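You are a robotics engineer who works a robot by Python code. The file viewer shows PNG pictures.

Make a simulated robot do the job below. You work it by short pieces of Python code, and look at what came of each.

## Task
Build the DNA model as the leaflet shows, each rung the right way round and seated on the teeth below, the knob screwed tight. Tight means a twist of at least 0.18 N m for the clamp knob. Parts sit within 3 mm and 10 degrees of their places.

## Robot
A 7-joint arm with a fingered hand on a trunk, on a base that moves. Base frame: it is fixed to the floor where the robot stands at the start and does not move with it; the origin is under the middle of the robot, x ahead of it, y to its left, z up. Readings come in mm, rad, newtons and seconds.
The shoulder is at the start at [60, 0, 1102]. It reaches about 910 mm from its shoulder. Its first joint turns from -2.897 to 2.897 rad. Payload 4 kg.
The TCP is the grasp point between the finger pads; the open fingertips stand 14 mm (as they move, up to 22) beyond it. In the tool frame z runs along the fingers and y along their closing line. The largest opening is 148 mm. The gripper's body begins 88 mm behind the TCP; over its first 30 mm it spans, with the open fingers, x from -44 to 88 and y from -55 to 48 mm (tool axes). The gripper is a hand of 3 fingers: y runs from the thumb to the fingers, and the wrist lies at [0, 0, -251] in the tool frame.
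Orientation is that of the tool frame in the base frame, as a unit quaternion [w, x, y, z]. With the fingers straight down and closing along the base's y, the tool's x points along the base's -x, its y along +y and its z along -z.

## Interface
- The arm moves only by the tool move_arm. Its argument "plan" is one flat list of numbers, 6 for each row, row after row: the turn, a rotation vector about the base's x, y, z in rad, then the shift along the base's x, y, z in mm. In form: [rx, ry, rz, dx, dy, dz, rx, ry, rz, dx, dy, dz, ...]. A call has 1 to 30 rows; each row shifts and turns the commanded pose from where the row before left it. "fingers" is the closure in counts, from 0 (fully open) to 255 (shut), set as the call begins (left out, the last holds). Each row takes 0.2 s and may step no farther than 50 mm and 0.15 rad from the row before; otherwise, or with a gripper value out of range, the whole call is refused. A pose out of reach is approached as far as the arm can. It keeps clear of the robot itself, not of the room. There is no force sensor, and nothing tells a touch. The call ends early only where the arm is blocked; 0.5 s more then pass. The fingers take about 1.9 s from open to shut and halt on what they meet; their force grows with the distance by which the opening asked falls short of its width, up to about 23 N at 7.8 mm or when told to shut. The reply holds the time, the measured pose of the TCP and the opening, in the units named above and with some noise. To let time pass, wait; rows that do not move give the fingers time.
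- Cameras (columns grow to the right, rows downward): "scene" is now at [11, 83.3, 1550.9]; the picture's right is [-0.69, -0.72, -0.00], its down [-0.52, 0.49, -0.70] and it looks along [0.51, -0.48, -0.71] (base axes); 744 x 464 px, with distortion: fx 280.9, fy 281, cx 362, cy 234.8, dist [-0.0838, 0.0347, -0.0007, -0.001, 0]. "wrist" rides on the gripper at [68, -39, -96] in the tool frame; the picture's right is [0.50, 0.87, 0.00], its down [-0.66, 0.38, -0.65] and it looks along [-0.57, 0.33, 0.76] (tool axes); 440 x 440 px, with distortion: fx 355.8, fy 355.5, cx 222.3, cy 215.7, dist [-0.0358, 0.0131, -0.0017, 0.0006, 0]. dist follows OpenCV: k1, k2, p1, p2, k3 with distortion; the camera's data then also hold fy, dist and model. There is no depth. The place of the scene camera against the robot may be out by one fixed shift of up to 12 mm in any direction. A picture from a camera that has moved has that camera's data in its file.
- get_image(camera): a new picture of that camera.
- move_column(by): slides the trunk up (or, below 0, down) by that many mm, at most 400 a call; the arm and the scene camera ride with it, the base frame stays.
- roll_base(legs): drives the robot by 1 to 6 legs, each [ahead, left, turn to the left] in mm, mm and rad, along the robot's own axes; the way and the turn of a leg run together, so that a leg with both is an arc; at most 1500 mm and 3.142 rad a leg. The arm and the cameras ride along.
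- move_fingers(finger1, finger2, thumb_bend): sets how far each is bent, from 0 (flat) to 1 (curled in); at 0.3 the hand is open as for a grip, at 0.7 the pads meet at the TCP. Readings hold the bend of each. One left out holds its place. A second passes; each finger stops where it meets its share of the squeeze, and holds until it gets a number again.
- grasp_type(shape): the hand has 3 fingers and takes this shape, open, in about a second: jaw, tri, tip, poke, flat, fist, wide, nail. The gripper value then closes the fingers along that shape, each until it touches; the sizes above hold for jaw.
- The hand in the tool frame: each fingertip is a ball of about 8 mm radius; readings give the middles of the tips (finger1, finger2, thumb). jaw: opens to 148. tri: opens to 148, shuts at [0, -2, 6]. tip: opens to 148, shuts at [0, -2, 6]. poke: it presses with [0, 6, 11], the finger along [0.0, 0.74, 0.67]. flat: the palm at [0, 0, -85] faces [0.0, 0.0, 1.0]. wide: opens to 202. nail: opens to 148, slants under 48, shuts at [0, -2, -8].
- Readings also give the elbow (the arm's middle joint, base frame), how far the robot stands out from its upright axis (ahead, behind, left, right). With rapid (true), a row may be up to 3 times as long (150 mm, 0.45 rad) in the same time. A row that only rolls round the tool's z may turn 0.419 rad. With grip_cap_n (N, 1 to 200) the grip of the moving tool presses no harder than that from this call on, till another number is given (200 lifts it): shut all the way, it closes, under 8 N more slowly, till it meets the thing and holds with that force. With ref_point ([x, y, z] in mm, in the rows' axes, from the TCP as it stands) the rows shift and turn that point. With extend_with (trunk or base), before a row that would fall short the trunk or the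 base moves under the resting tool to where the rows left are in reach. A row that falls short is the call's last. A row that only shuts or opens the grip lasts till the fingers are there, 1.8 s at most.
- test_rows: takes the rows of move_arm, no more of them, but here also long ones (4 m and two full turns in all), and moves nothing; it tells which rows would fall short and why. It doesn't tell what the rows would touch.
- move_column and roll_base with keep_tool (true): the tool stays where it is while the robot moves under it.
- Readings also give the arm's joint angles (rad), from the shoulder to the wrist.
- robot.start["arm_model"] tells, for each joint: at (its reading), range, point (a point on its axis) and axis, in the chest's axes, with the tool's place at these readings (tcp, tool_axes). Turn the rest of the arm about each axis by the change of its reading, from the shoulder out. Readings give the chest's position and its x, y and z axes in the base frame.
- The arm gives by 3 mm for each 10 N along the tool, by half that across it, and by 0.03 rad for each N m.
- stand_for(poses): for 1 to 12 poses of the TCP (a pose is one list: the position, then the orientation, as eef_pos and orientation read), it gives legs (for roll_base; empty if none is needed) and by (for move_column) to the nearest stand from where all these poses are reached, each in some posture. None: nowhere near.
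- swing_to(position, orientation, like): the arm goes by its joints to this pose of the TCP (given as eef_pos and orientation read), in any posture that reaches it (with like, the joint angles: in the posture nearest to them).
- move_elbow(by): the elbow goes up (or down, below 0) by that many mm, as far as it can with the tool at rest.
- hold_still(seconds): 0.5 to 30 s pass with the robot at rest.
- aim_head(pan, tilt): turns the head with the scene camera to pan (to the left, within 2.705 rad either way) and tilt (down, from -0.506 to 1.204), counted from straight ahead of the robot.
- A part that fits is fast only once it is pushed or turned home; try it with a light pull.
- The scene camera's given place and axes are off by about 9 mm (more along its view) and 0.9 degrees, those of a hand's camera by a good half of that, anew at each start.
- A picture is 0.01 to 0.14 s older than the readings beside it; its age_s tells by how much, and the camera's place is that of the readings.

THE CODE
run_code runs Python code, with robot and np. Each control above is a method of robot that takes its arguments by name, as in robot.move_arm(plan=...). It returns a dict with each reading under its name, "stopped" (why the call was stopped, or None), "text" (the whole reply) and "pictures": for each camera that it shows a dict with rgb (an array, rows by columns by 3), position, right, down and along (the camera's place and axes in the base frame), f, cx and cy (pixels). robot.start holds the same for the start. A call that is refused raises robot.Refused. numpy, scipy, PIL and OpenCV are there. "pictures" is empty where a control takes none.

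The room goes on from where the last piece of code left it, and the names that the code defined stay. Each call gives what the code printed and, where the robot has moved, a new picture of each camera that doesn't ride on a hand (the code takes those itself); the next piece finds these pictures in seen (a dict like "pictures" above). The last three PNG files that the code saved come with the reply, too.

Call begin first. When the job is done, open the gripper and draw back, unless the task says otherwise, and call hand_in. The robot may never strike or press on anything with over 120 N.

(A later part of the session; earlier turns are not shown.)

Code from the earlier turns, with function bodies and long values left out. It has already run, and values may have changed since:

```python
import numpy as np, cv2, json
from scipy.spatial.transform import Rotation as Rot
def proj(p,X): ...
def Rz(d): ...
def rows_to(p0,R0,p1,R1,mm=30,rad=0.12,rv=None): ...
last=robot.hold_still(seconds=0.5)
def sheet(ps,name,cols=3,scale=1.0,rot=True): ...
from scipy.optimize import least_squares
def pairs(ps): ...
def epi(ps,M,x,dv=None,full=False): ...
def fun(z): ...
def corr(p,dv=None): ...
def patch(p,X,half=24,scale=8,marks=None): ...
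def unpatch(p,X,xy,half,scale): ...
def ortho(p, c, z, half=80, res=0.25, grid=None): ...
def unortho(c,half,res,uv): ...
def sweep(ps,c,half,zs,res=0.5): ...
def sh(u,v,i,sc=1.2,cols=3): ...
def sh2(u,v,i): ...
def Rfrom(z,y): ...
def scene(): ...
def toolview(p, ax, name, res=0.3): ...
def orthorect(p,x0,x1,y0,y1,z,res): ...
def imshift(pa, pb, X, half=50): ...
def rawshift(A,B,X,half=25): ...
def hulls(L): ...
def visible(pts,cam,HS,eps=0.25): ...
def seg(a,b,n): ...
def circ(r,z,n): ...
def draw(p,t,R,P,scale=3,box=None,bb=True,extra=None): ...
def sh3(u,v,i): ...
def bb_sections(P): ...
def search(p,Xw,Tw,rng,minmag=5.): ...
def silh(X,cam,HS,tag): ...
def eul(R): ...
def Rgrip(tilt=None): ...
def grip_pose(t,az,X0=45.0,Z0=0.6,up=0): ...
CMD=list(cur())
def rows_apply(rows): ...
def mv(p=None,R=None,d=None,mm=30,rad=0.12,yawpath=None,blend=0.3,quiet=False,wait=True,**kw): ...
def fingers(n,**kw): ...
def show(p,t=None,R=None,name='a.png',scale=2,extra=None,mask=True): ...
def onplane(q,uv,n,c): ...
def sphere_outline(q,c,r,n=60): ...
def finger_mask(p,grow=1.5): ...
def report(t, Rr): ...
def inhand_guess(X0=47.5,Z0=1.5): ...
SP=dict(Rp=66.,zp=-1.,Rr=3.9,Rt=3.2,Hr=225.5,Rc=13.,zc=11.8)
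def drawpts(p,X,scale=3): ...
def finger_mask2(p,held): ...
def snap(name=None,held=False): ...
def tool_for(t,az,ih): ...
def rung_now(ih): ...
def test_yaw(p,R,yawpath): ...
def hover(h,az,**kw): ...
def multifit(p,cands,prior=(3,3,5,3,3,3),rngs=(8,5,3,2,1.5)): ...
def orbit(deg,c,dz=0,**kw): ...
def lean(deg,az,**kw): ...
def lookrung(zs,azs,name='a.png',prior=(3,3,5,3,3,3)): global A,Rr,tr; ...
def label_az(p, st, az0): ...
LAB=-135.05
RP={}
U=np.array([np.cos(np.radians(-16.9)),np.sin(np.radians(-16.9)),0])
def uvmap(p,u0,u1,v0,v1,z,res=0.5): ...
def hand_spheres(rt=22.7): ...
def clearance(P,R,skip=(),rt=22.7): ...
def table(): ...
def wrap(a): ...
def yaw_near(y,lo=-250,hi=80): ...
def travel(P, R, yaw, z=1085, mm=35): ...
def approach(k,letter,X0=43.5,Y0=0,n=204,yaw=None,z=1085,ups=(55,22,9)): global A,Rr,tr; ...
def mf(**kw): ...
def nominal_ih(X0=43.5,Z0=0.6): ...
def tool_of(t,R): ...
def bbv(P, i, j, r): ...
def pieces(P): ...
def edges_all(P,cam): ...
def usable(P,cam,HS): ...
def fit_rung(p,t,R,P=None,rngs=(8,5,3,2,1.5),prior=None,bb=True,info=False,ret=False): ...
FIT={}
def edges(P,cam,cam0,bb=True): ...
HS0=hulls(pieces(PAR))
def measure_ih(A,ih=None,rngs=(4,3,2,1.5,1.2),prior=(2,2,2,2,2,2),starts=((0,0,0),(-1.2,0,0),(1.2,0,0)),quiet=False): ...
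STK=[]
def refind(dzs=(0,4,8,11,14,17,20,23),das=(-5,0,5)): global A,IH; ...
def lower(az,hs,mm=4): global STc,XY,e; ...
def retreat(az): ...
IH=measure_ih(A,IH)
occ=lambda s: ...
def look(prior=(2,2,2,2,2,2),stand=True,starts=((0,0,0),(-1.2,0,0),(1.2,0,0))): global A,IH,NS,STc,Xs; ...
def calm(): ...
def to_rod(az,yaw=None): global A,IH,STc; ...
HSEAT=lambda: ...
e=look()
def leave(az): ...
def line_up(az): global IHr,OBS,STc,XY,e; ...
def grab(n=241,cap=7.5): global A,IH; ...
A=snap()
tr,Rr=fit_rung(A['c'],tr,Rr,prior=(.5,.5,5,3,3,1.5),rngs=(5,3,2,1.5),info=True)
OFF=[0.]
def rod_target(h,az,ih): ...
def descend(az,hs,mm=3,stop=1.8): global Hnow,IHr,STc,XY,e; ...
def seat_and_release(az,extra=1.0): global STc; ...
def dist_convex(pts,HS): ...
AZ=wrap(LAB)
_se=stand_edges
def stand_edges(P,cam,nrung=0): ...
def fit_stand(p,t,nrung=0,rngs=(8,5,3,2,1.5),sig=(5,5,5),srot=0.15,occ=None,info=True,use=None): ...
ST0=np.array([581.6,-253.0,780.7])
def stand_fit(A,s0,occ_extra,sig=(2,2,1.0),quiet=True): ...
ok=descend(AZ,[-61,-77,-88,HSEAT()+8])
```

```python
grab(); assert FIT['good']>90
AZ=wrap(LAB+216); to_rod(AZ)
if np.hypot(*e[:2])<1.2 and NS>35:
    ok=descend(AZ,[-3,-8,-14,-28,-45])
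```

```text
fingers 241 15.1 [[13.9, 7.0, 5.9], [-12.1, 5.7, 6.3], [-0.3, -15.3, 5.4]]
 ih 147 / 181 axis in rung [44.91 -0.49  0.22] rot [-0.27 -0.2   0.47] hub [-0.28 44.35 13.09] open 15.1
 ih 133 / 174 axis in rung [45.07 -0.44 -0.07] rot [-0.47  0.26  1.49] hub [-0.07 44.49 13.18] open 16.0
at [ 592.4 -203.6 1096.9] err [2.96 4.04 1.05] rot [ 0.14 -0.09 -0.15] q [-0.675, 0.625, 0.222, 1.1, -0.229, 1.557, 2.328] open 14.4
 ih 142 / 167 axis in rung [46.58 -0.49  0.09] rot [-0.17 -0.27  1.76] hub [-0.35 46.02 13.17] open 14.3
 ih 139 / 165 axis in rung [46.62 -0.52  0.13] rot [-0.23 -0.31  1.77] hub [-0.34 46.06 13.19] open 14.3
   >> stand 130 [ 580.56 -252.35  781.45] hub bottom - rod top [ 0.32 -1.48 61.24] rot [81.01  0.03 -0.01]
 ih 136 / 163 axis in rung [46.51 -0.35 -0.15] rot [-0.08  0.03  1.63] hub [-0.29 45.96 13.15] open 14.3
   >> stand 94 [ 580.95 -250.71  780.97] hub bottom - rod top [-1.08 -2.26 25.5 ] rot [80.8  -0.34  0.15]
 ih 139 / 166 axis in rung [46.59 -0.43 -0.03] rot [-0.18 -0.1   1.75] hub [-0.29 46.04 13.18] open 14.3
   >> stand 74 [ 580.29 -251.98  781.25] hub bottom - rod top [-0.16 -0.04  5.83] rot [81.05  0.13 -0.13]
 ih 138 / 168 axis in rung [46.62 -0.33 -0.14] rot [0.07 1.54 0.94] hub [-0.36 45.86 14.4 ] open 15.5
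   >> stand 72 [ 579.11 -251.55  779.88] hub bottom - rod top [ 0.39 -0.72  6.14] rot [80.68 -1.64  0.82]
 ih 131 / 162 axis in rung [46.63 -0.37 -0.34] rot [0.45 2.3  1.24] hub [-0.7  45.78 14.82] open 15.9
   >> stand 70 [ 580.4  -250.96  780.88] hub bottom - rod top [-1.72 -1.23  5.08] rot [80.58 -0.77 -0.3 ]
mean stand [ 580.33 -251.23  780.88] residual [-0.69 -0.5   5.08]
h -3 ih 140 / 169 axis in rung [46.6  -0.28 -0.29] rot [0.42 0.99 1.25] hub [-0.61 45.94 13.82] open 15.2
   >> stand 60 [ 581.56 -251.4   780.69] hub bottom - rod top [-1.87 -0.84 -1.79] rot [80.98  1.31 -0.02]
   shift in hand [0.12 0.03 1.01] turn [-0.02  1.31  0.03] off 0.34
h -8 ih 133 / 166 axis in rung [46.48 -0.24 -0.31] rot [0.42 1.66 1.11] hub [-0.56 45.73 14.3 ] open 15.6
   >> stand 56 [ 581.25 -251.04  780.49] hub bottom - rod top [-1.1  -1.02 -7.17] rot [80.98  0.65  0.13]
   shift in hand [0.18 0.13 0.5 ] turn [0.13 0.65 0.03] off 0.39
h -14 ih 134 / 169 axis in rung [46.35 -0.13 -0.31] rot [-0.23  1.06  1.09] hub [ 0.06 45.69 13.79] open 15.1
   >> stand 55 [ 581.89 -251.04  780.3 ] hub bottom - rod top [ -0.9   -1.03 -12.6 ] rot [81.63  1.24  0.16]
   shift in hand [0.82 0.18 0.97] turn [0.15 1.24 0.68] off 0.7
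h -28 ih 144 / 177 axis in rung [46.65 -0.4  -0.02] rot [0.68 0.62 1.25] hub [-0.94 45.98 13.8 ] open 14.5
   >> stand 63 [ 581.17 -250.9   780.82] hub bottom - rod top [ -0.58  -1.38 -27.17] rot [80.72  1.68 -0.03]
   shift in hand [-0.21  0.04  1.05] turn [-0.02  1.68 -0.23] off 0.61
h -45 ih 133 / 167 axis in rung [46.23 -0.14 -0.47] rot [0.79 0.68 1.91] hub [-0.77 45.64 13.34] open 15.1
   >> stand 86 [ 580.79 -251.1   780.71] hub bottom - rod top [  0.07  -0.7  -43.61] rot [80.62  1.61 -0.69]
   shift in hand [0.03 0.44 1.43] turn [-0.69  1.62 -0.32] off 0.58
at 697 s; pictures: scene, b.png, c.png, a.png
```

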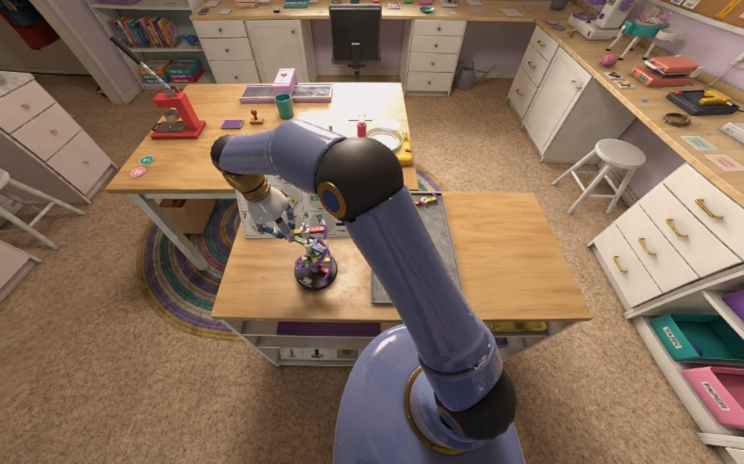

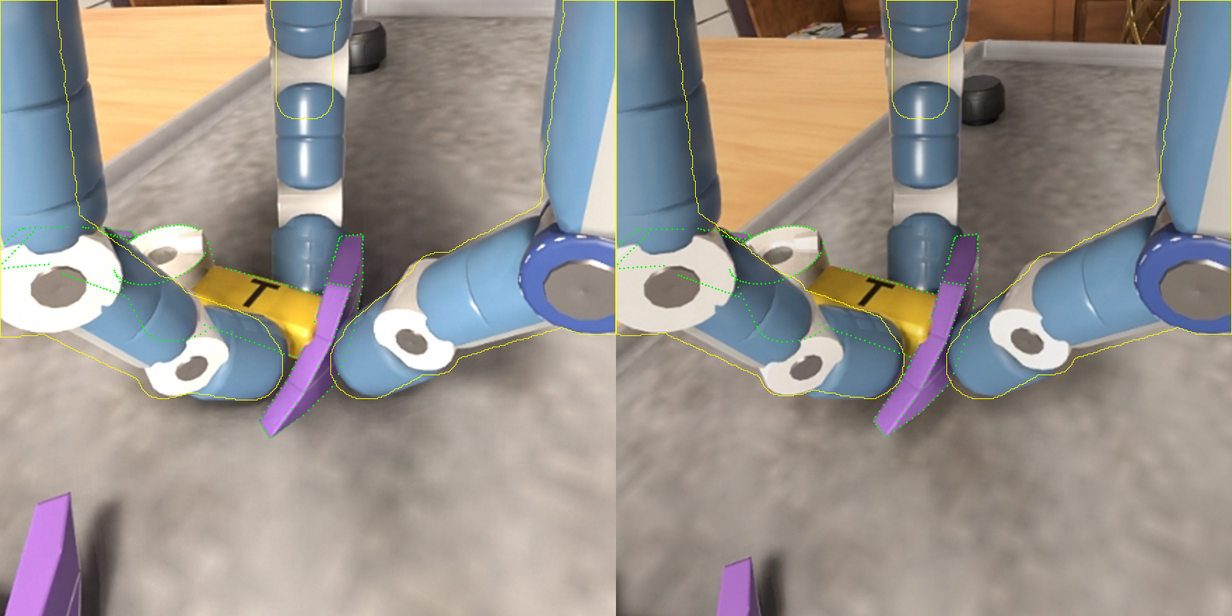

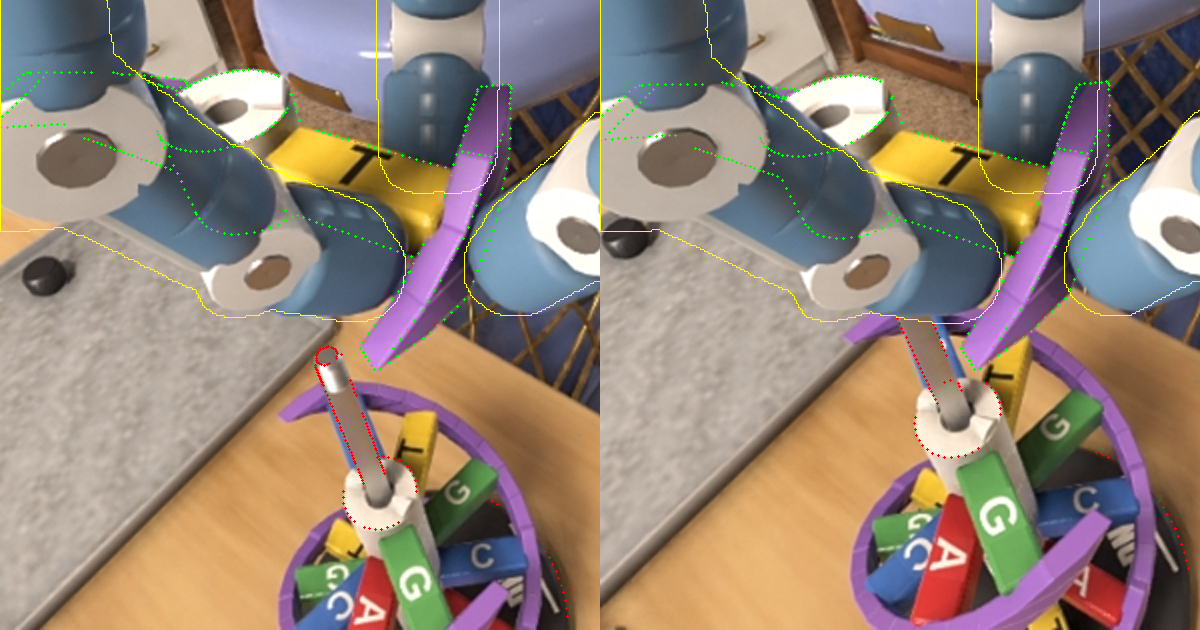

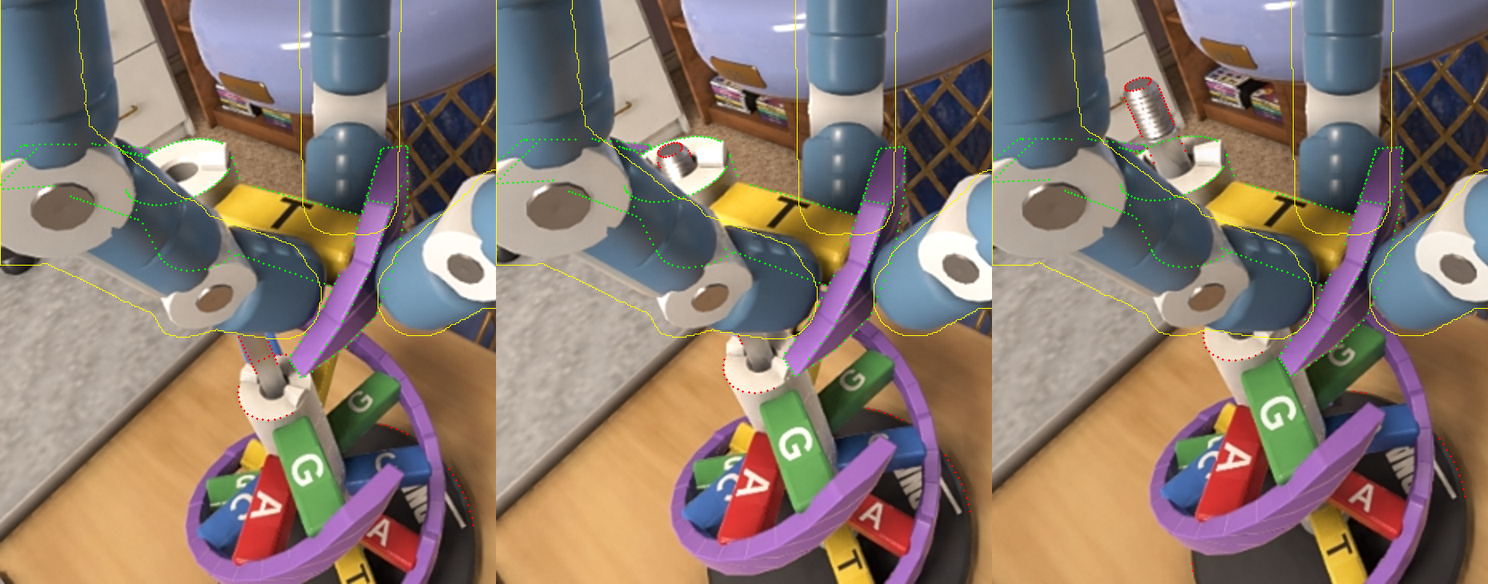

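```python
IHr=IH; OFF[0]=0.4
ok=descend(AZ,[-60,HSEAT()+8])
if ok: seat_and_release(AZ,1.0)
```

```text
h -60 ih 141 / 167 axis in rung [45.7  -0.08 -0.51] rot [0.12 0.2  1.91] hub [-0.19 45.19 12.81] open 15.6
   >> stand 92 [ 581.58 -250.69  780.32] hub bottom - rod top [ -0.48  -0.87 -59.23] rot [81.62  0.48  0.  ]
   shift in hand [0.67 0.43 0.42] turn [-0.    0.48  0.67] off 0.63
h -76 ih 141 / 173 axis in rung [45.94 -0.06 -0.53] rot [1.19 0.75 1.91] hub [-1.02 45.35 13.29] open 15.7
   >> stand 77 [ 580.98 -249.62  780.42] hub bottom - rod top [ -0.34  -1.85 -75.4 ] rot [80.55 -0.07  0.01]
   shift in hand [-0.2   0.32  0.01] turn [ 0.01 -0.07 -0.4 ] off 0.54
h -85 ih 141 / 170 axis in rung [46.2  -0.23 -0.49] rot [0.93 0.73 2.01] hub [-0.98 45.61 13.36] open 15.9
   >> stand 71 [ 581.07 -250.3   779.69] hub bottom - rod top [ -0.59  -1.03 -83.75] rot [80.81 -0.05 -0.1 ]
   shift in hand [-0.2   0.06 -0.02] turn [-0.1  -0.05 -0.14] off 0.46
fingers 203 29.8 [[19.1, 11.7, 6.2], [-20.1, 11.7, 5.6], [-0.4, -22.9, 5.8]]
 best 156 of 211 [ 580.1  -251.9   932.34] [80.71 -0.06 -0.27]
 rung [ 580.1  -251.9   932.34] [80.71 -0.06 -0.27] hand in rung frame [46.82 -0.42 -0.33] rot [1.03 0.74 2.19]
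height over plate 152.69985438330195 152.06502253339443 expected 153.0 yaw err -0.23658508994682848
at 705 s; pictures: scene, a.png
```

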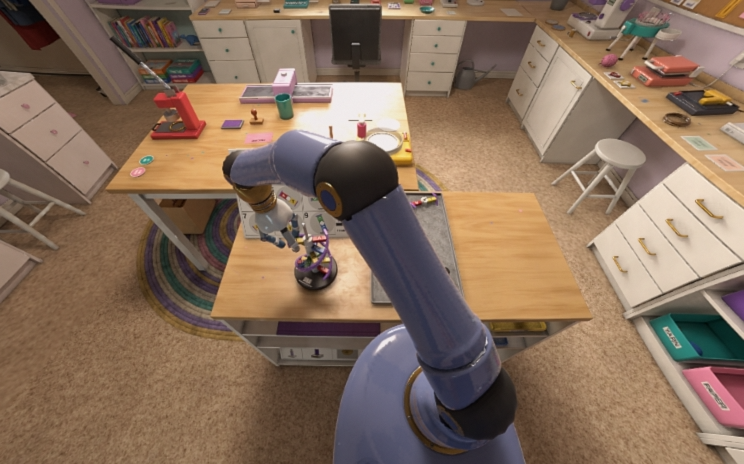

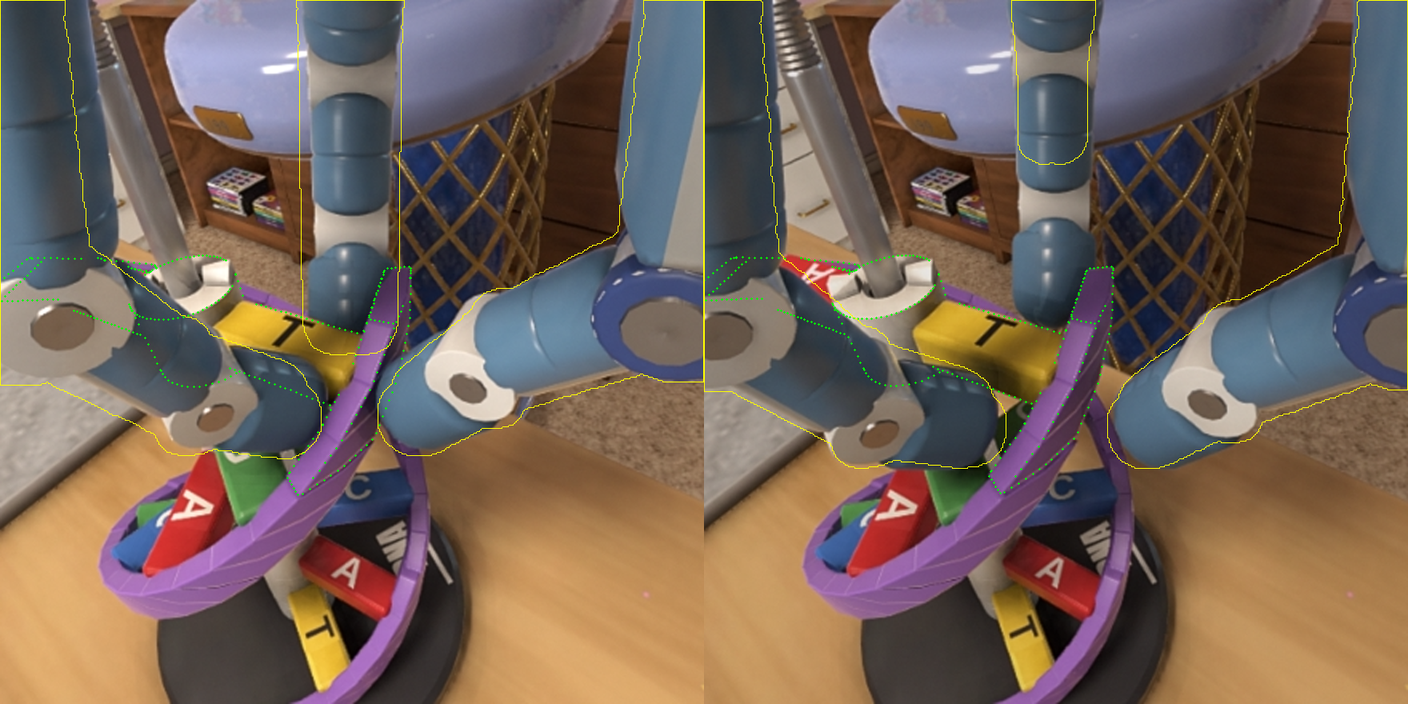

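```python
STK.append((152.9,wrap(eul(Rr)[0]))); del RP['r6']
leave(AZ); OFF[0]=0.3
L,t,a=RP['r7']; P,R=grip_pose(t,a,X0=44.5,up=55)
travel([640,-620,1085],R,yaw_near(a+90)); mv([640,-620,880],mm=30)
rows=rows_to(CMD[0],CMD[1],P,R,30)+[[0,0,0,0,0,-28]]*2
print(robot.test_rows(plan=[float(x) for r in rows for x in r])['text'])
rows=rows_to(CMD[0],CMD[1],P+U*12,R,30)+[[0,0,0,0,0,-28]]*2
print(robot.test_rows(plan=[float(x) for r in rows for x in r])['text'])
```

```text
at [ 589.3 -194.9 1084.8] err [-0.25 -1.18 -0.2 ] rot [-0.09  0.07 -0.16] q [-0.693, 0.621, 0.23, 1.145, -0.248, 1.501, 2.361] open 29.8
at [ 636.9 -622.  1085.1] err [-3.1 -2.   0.1] rot [-0.4  -0.13  0.01] q [0.052, 0.56, 0.101, 1.234, -0.216, 1.307, 1.34] open 29.8
at [ 643.3 -622.4  880.6] err [ 3.3 -2.4  0.6] rot [-0.28  0.13 -0.01] q [0.037, 0.803, 0.073, 1.47, -0.279, 0.84, 1.454] open 29.8
every row is in reach
fingertips at the last pose, as now bent (base frame): [[766.0, -664.0, 777.0], [727.0, -665.0, 777.0], [746.0, -630.0, 772.0]]
every row is in reach
fingertips at the last pose, as now bent (base frame): [[777.0, -668.0, 777.0], [738.0, -669.0, 777.0], [758.0, -634.0, 771.0]]
at 718 s; pictures: scene
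```

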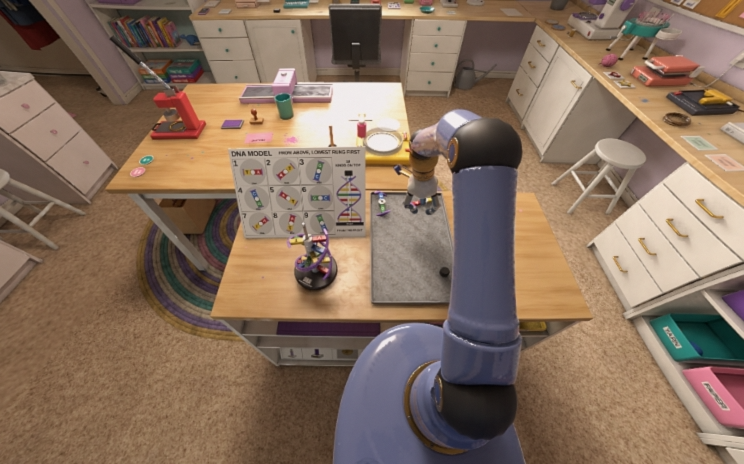

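```python
approach('r7','A',X0=44.5,Y0=0,n=205,z=850)
print(last['joint angles'])
```

```text
fingers 205 29.8 [[19.1, 11.7, 6.2], [-20.1, 11.7, 5.6], [-0.4, -22.9, 5.8]]
at [ 744.7 -654.5  851. ] err [-1.08 -2.43  1.  ] rot [ 0.17 -0.13  0.01] q [0.024, 1.234, 0.084, 0.698, -0.241, 1.171, 1.349] open 29.8
at [ 745.3 -653.6  835.8] err [-0.48 -1.53 -1.13] rot [ 0.28 -0.02 -0.11] q [0.021, 1.264, 0.08, 0.682, -0.241, 1.157, 1.353] open 29.8
 fit n 170 med 0.15 inl 0.92 rung [ 745.74 -696.3   775.39] [91.3   0.33  0.47] hand in rung frame [42.51 -0.43 55.52] rot [-0.06 -0.41 -0.48]
 fit n 185 med 0.19 inl 0.85 rung [ 745.48 -698.45  775.76] [91.25  0.22  0.21] hand in rung frame [46.57 -0.18 22.51] rot [ 0.04 -0.22 -0.21]
 fit n 209 med 0.24 inl 0.88 rung [ 745.07 -698.56  775.97] [91.24  0.23 -0.05] hand in rung frame [45.42 -0.53  9.53] rot [ 0.01 -0.23  0.05]
 fit n 201 med 0.24 inl 0.83 rung [ 745.79 -698.39  775.64] [91.14  0.17 -0.08] hand in rung frame [44.73  0.58  1.02] rot [ 0.1  -0.17  0.08]
[0.012, 1.361, 0.07, 0.654, -0.239, 1.089, 1.365]
at 726 s; pictures: scene, a.png
```

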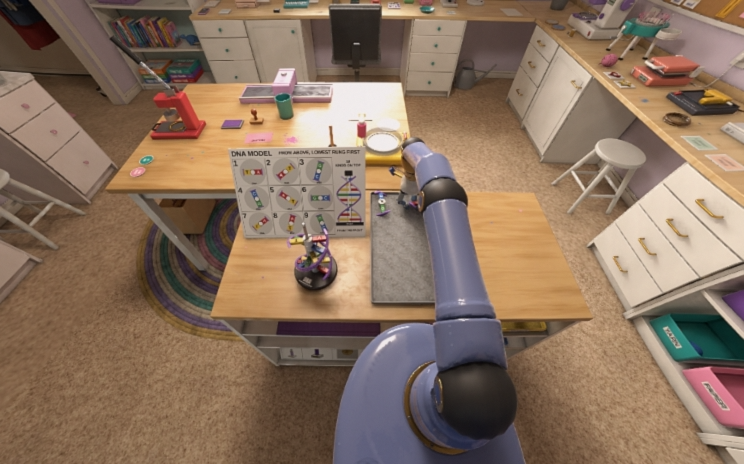

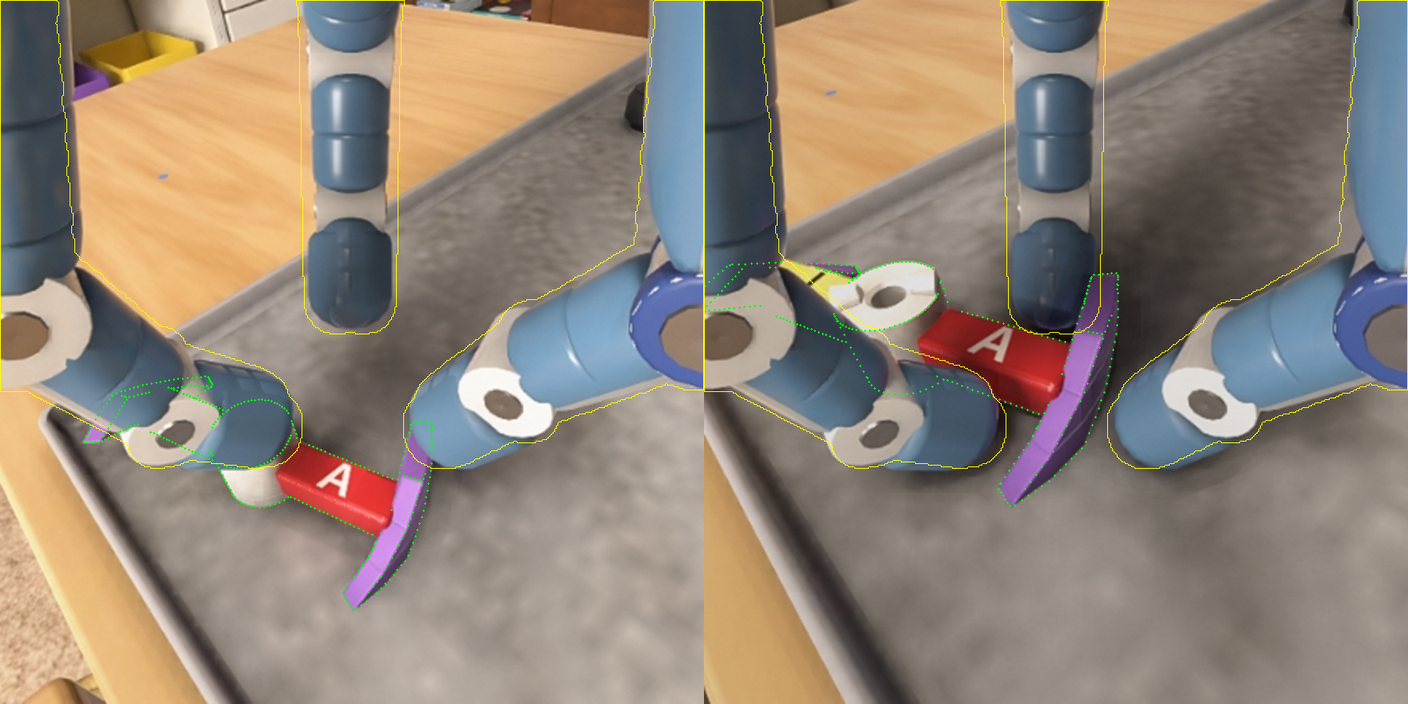

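```python
grab(); assert FIT['good']>90
mv([620,-620,870],mm=22,quiet=True)
AZ=wrap(LAB+72); to_rod(AZ)
if np.hypot(*e[:2])<1.2 and NS>30:
    ok=descend(AZ,[-3,-8,-14,-28,-42,HSEAT()+8])
```

```text
fingers 241 19.1 [[11.7, 7.0, 4.7], [-13.1, 6.9, 4.2], [0.4, -13.0, 4.9]]
 ih 146 / 175 axis in rung [46.66 -1.23 -0.77] rot [ 1.08  0.49 -0.65] hub [-2.1  46.12 12.9 ] open 19.1
 ih 139 / 174 axis in rung [46.93 -1.36 -0.71] rot [ 1.89  0.87 -0.55] hub [-2.91 46.29 13.31] open 19.1
at [ 603.4 -296.  1096.7] err [1.2  0.32 1.5 ] rot [-0.1  -0.13 -0.2 ] q [0.079, 0.641, 0.942, 1.325, -0.34, 1.428, -1.552] open 17.6
 ih 141 / 174 axis in rung [47.64 -1.58 -0.5 ] rot [ 1.47  0.8  -0.53] hub [-2.8  46.98 13.58] open 17.6
 ih 140 / 171 axis in rung [47.7  -1.61 -0.53] rot [ 1.71  0.93 -0.44] hub [-3.03 47.01 13.66] open 17.6
   >> stand 127 [ 582.02 -253.19  780.9 ] hub bottom - rod top [-0.13  1.38 61.72] rot [-63.29  -0.13  -0.09]
 ih 135 / 168 axis in rung [47.91 -1.72 -0.56] rot [ 1.67  1.08 -0.46] hub [-3.11 47.21 13.8 ] open 18.0
   >> stand 65 [ 580.98 -251.91  781.04] hub bottom - rod top [ 1.13 -0.02 24.75] rot [-63.01  -0.16   0.03]
 ih 137 / 169 axis in rung [47.9  -1.75 -0.59] rot [ 1.59  1.16 -0.53] hub [-3.08 47.19 13.83] open 18.0
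   >> stand 47 [ 581.95 -252.3   780.66] hub bottom - rod top [-0.61  1.1   6.33] rot [-62.97  -0.07   0.07]
mean stand [ 581.8  -252.38  780.76] residual [-0.98 -0.11  6.33]
h -3 ih 137 / 171 axis in rung [47.93 -1.74 -0.56] rot [ 1.63  1.19 -0.48] hub [-3.11 47.21 13.89] open 18.0
   >> stand 28 [ 582.85 -251.68  780.7 ] hub bottom - rod top [-0.95  0.38 -2.99] rot [-63.09  -0.03  -0.05]
   shift in hand [ 0.01  0.04 -0.06] turn [-0.05 -0.03 -0.04] off 0.29
h -8 ih 134 / 172 axis in rung [47.96 -1.74 -0.56] rot [ 1.69  1.29 -0.46] hub [-3.16 47.22 13.98] open 18.2
   >> stand 26 [ 581.34 -251.26  781.48] hub bottom - rod top [ 0.94  0.21 -8.88] rot [-63.15  -0.14  -0.07]
   shift in hand [ 0.04  0.08 -0.14] turn [-0.07 -0.14 -0.1 ] off 0.26
h -14 ih 137 / 173 axis in rung [47.96 -1.77 -0.5 ] rot [ 1.89  0.91 -0.49] hub [-3.35 47.25 13.71] open 18.2
   >> stand 23 [ 581.34 -251.26  781.48] hub bottom - rod top [  0.87   0.65 -14.39] rot [-63.35   0.25  -0.05]
   shift in hand [0.22 0.16 0.12] turn [-0.05  0.25 -0.3 ] off 0.15
h -28 ih 77 / 125 axis in rung [46.47 -3.07  0.93] rot [ 1.39 -2.41 -1.3 ] hub [-4.17 45.98 12.16] open 17.2
   >> stand 36 [ 582.56 -252.08  780.06] hub bottom - rod top [  0.87   1.4  -25.5 ] rot [-62.82   3.59   0.68]
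   shift in hand [ 1.68 -0.78  1.42] turn [0.68 3.59 0.2 ] off 0.15
!! stop
at 753 s; pictures: scene, b.png, c.png, a.png
```

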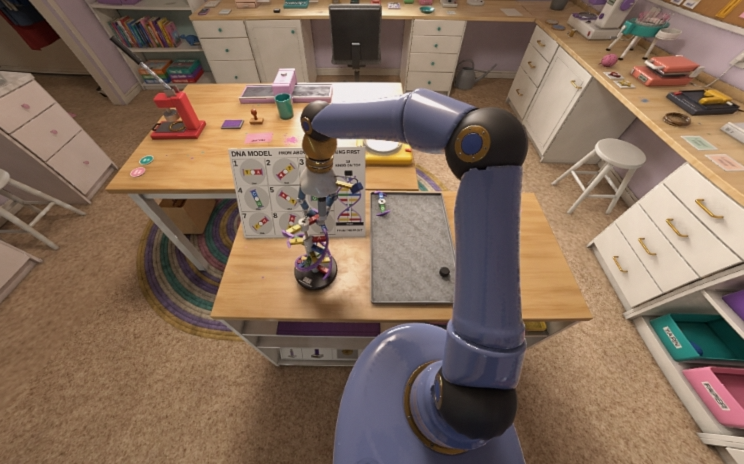

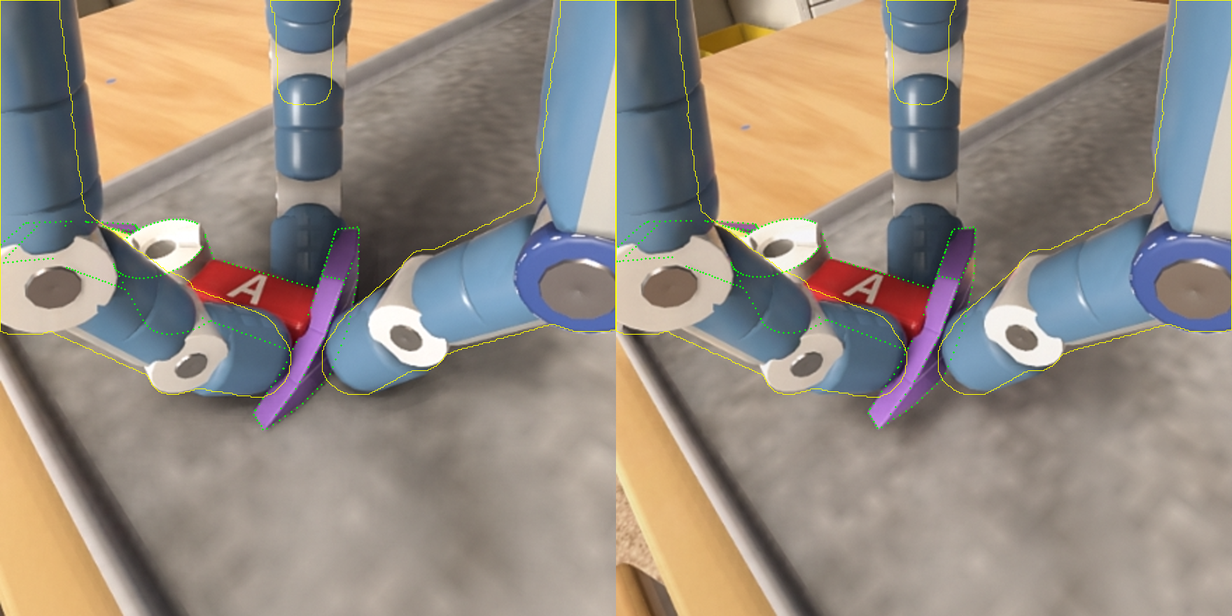

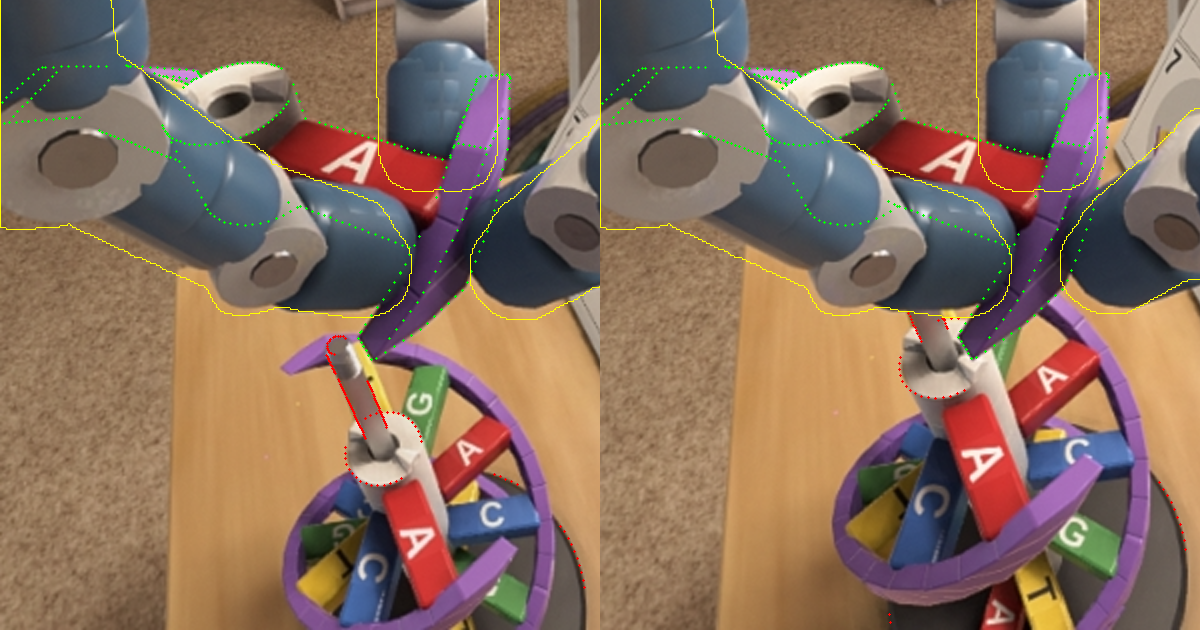

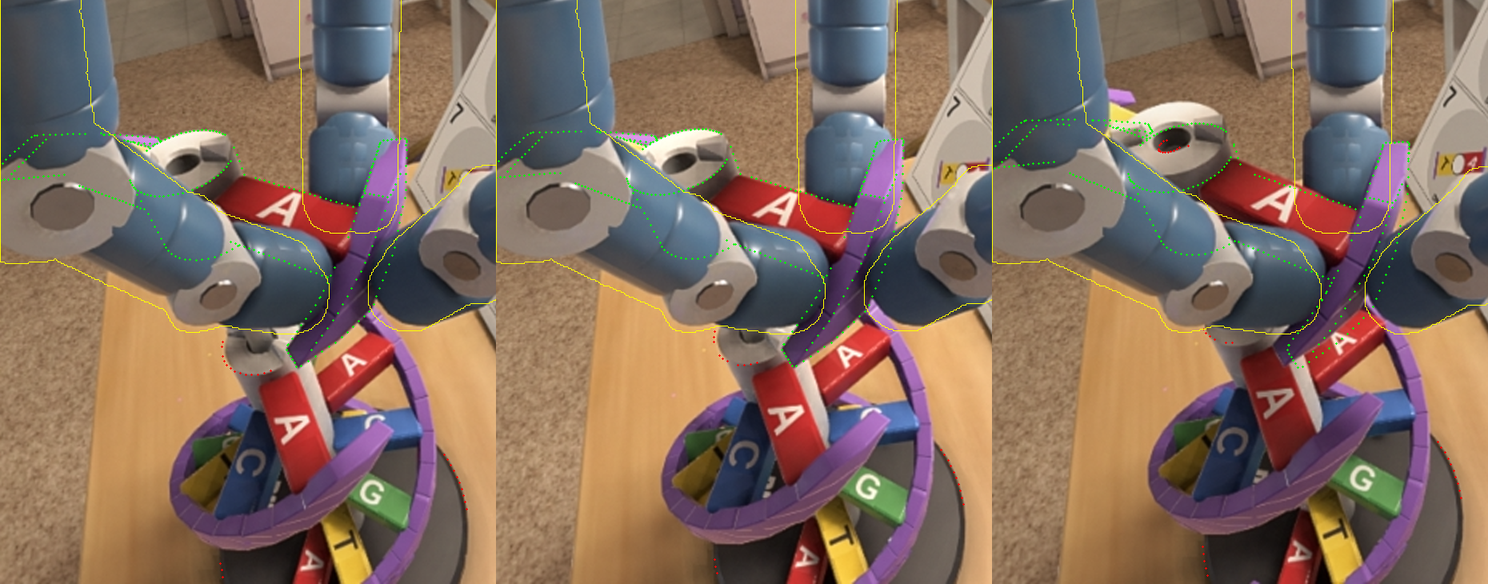

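```python
mv(d=[0,0,10],mm=2,blend=0,quiet=True); ims=[]
def relook():
    global A,IH
    A=snap(held=True); best=None
    for pitch in(0,3,6,9):
        t,R=IHr; piv=t+R.apply([42,0,0]); R2=R*Rot.from_euler('y',pitch,degrees=True); t2=piv-R2.apply([42,0,0])
        ih=measure_ih(A,(t2,R2),quiet=True)
        if best is None or FIT['good']>best[0]: best=(FIT['good'],ih)
    IH=best[1]; print(best[0],'shift (tool)',IH[0]-IHr[0],'turn',np.degrees((IHr[1].inv()*IH[1]).as_rotvec()))
    return show(A['tool'],*IH,name=None)[150:,:620]
ims.append(relook())
mv(d=[0,0,5],mm=2,blend=0,quiet=True); ims.append(relook())
sheet(ims,'a.png',2,1,rot=False)
```

```text
149 shift (tool) [-0.23  0.39 -1.86] turn [ 0.73  2.83 -1.19]
142 shift (tool) [-0.82  0.1   0.59] turn [ 0.59  0.07 -1.11]
at 757 s; pictures: scene, a.png
```

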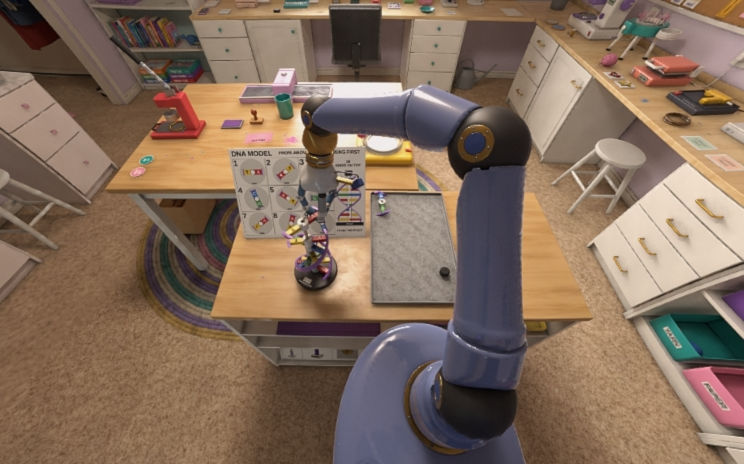

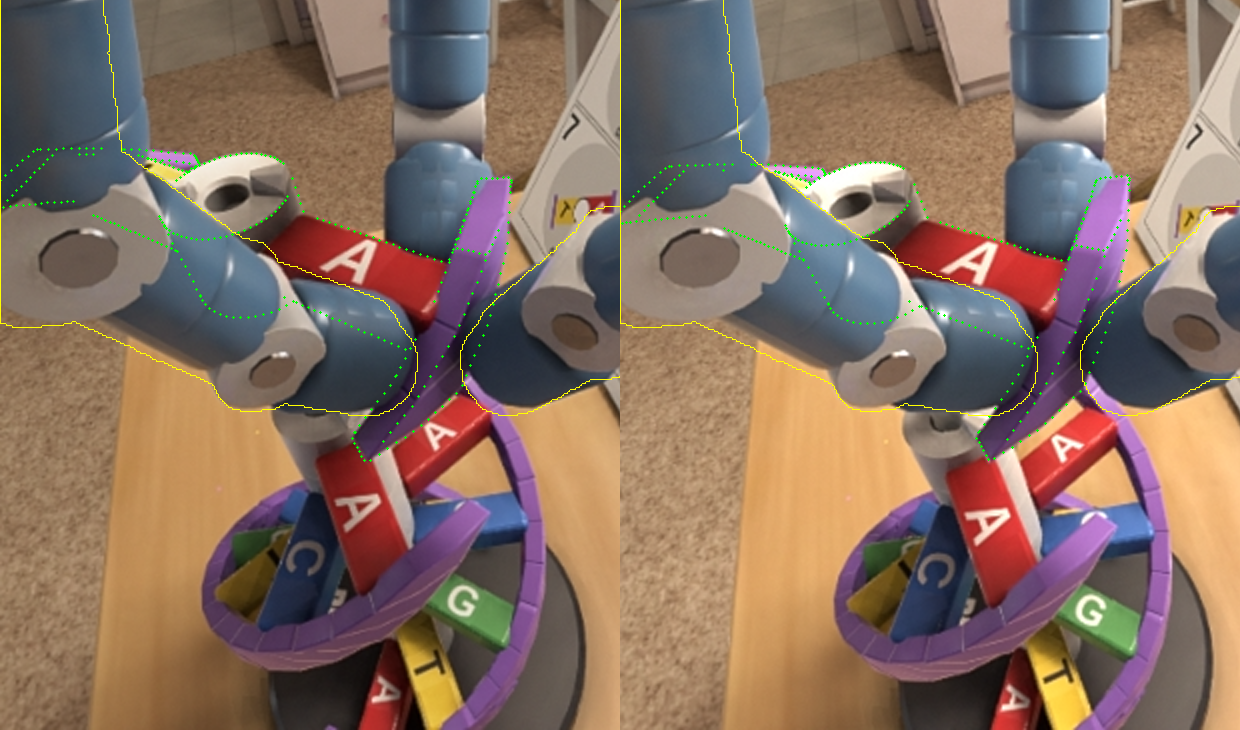

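```python
OFF[0]=-0.8; XY=np.array([582.0,-251.9,780.7])
ok=descend(AZ,[-13,-18,-23,-30,-42,HSEAT()+8])
```

```text
h -13 ih 139 / 171 axis in rung [48.14 -1.45  0.05] rot [ 1.56  0.2  -1.21] hub [-2.76 47.46 13.68] open 16.6
   >> stand 26 [ 583.43 -252.25  780.89] hub bottom - rod top [ -0.73   2.23 -12.99] rot [-63.03   0.98   0.65]
   shift in hand [-0.39  0.06  0.2 ] turn [0.65 0.98 0.02] off -0.67
h -18 ih 136 / 167 axis in rung [48.18 -1.54  0.07] rot [ 1.14  0.25 -1.27] hub [-2.51 47.51 13.76] open 17.3
   >> stand 27 [ 583.41 -252.16  780.27] hub bottom - rod top [ -0.63   1.89 -17.39] rot [-62.61   0.92   0.72]
   shift in hand [-0.65 -0.01  0.13] turn [0.71 0.92 0.44] off -0.44
h -23 ih 75 / 132 axis in rung [47.06 -1.5  -0.2 ] rot [ 3.71  0.61 -0.05] hub [-4.54 46.24 13.62] open 16.7
   >> stand 26 [ 582.79 -253.49  780.29] hub bottom - rod top [  2.31   2.75 -22.66] rot [-65.16   0.52  -0.52]
   shift in hand [ 1.74 -0.16  0.02] turn [-0.51  0.53 -2.11] off -0.44
!! stop
at 761 s; pictures: scene, a.png
```

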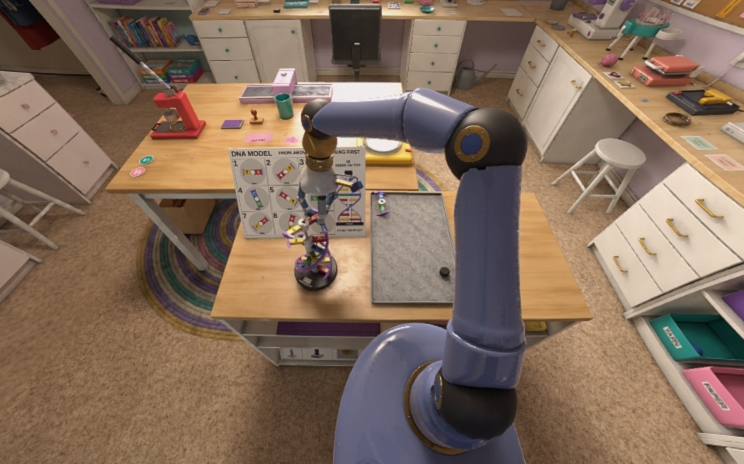

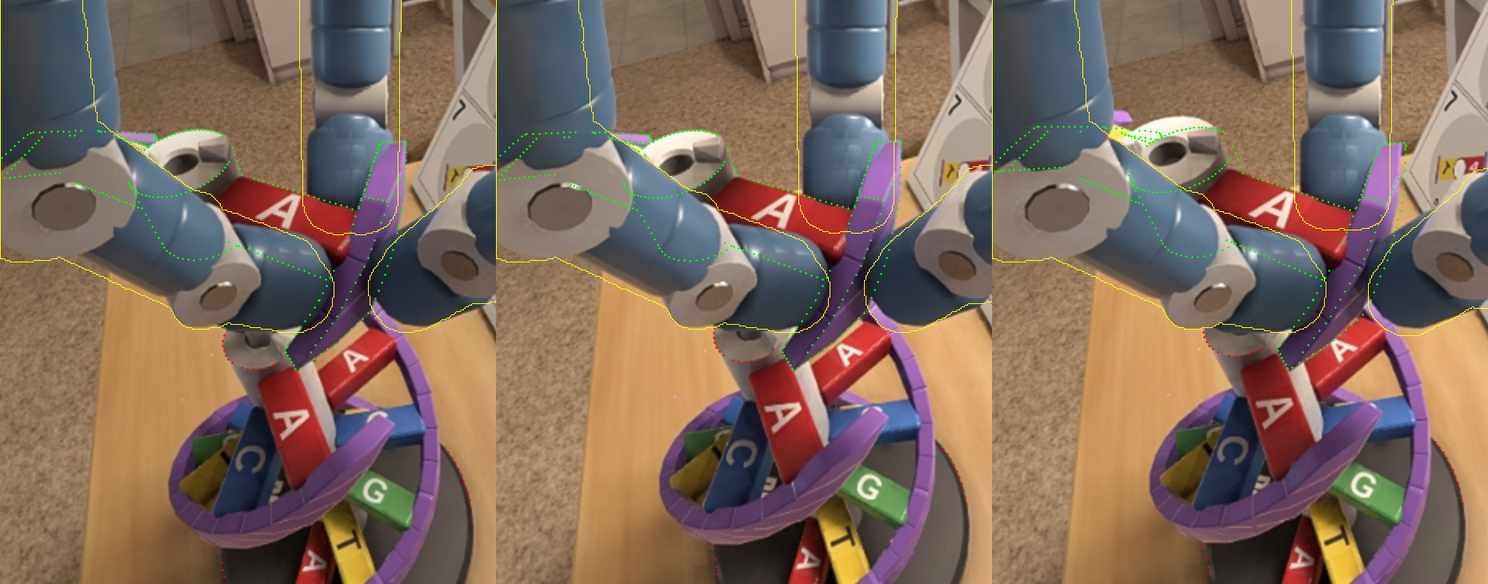

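```python
def borepatch():
    t,R=IH; return patch(A['tool'],t+R.apply([0,0,10.8]),30,10)
relook(); b1=borepatch()
mv(d=[0,0,4],mm=2,blend=0,quiet=True); relook(); b2=borepatch()
sheet([b1,b2],'a.png',2,1,rot=False)
for s0 in ([582,-252,780.5],[583.5,-253.5,780.5]):
    print(stand_fit(A,np.array(s0),[rung_now(IH)])[:2])
tt,RR=fit_rung(A['c'],np.array([582.5,-252.5,780.5+152.9]),Rz(STK[-1][1]),prior=[.3,.3,2,3,3,1],info=True); print(tt,eul(RR),'held',rung_now(IH)[0])
```

```text
138 shift (tool) [ 2.14  0.11 -5.35] turn [1.09 7.15 1.3 ]
134 shift (tool) [-0.16  0.16 -0.02] turn [-0.27  0.99 -0.2 ]
(27, array([ 583.79, -252.04,  780.63]))
(27, array([ 583.78, -252.2 ,  780.81]))
 fit n 192 med 0.24 inl 0.79[ 583.83 -252.19  933.7 ] [80.05  0.14 -0.15] held [ 583.55 -250.42  998.22]
at 763 s; pictures: scene, a.png
```

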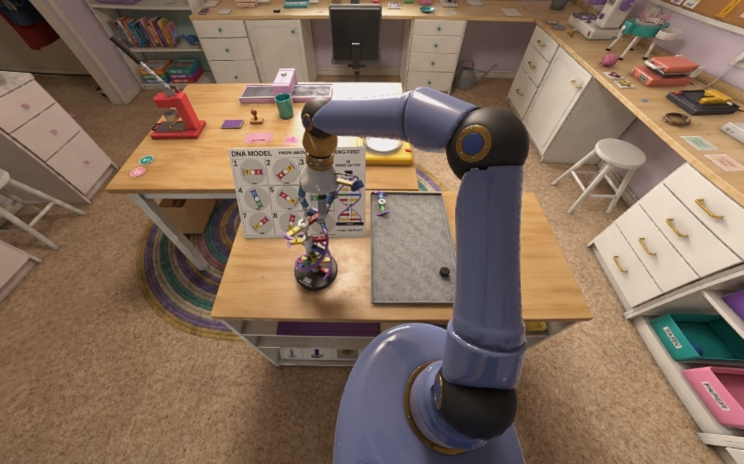

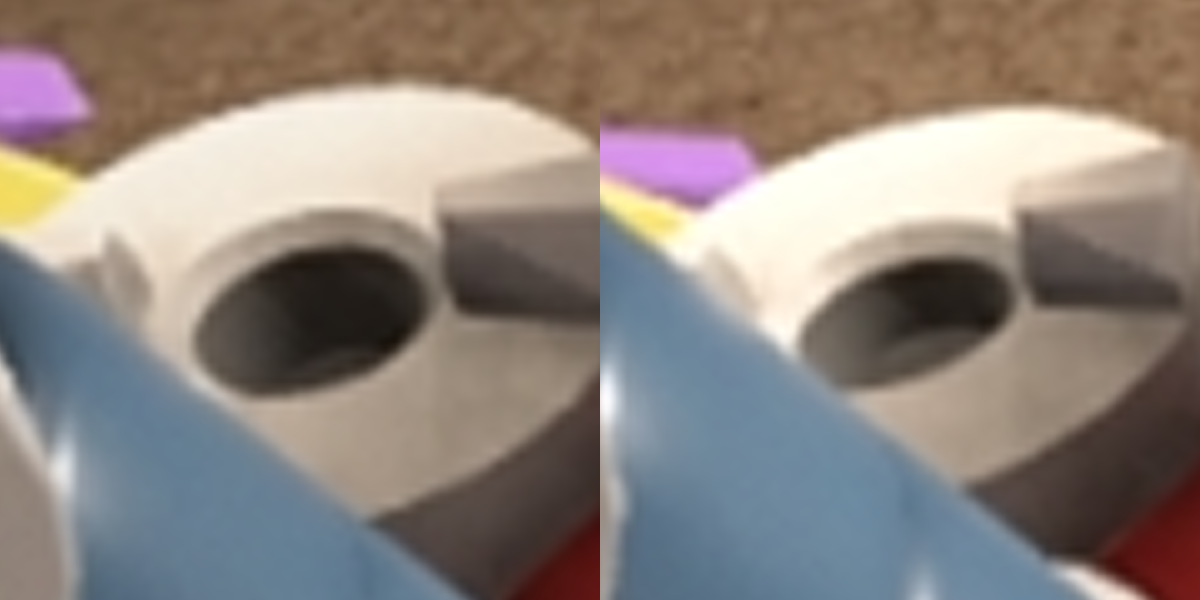

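```python
yo=CMD[1].apply([0,-1,0]); yo[2]=0
ims=[]
mv(d=yo*0.9,mm=2,blend=0,quiet=True); relook()
for i in range(4):
    mv(d=[0,0,-3],mm=1.5,blend=0,quiet=True); ims.append(relook())
    if (IH[0]-IHr[0])[2]<-1.8: break
sheet(ims,'a.png',4,0.7,rot=False); print(rung_now(IH)[0])
```

```text
140 shift (tool) [-0.    0.43 -0.92] turn [-0.19  2.37  0.  ]
140 shift (tool) [ 0.96  0.16 -1.39] turn [0.36 1.97 0.27]
138 shift (tool) [ 0.19  0.41 -0.46] turn [0.57 1.41 0.48]
134 shift (tool) [0.16 0.5  0.  ] turn [0.24 0.81 0.48]
128 shift (tool) [ 0.34  0.42 -0.62] turn [-0.43  1.62  0.18]
[ 583.47 -251.3   986.87]
at 769 s; pictures: scene, a.png
```

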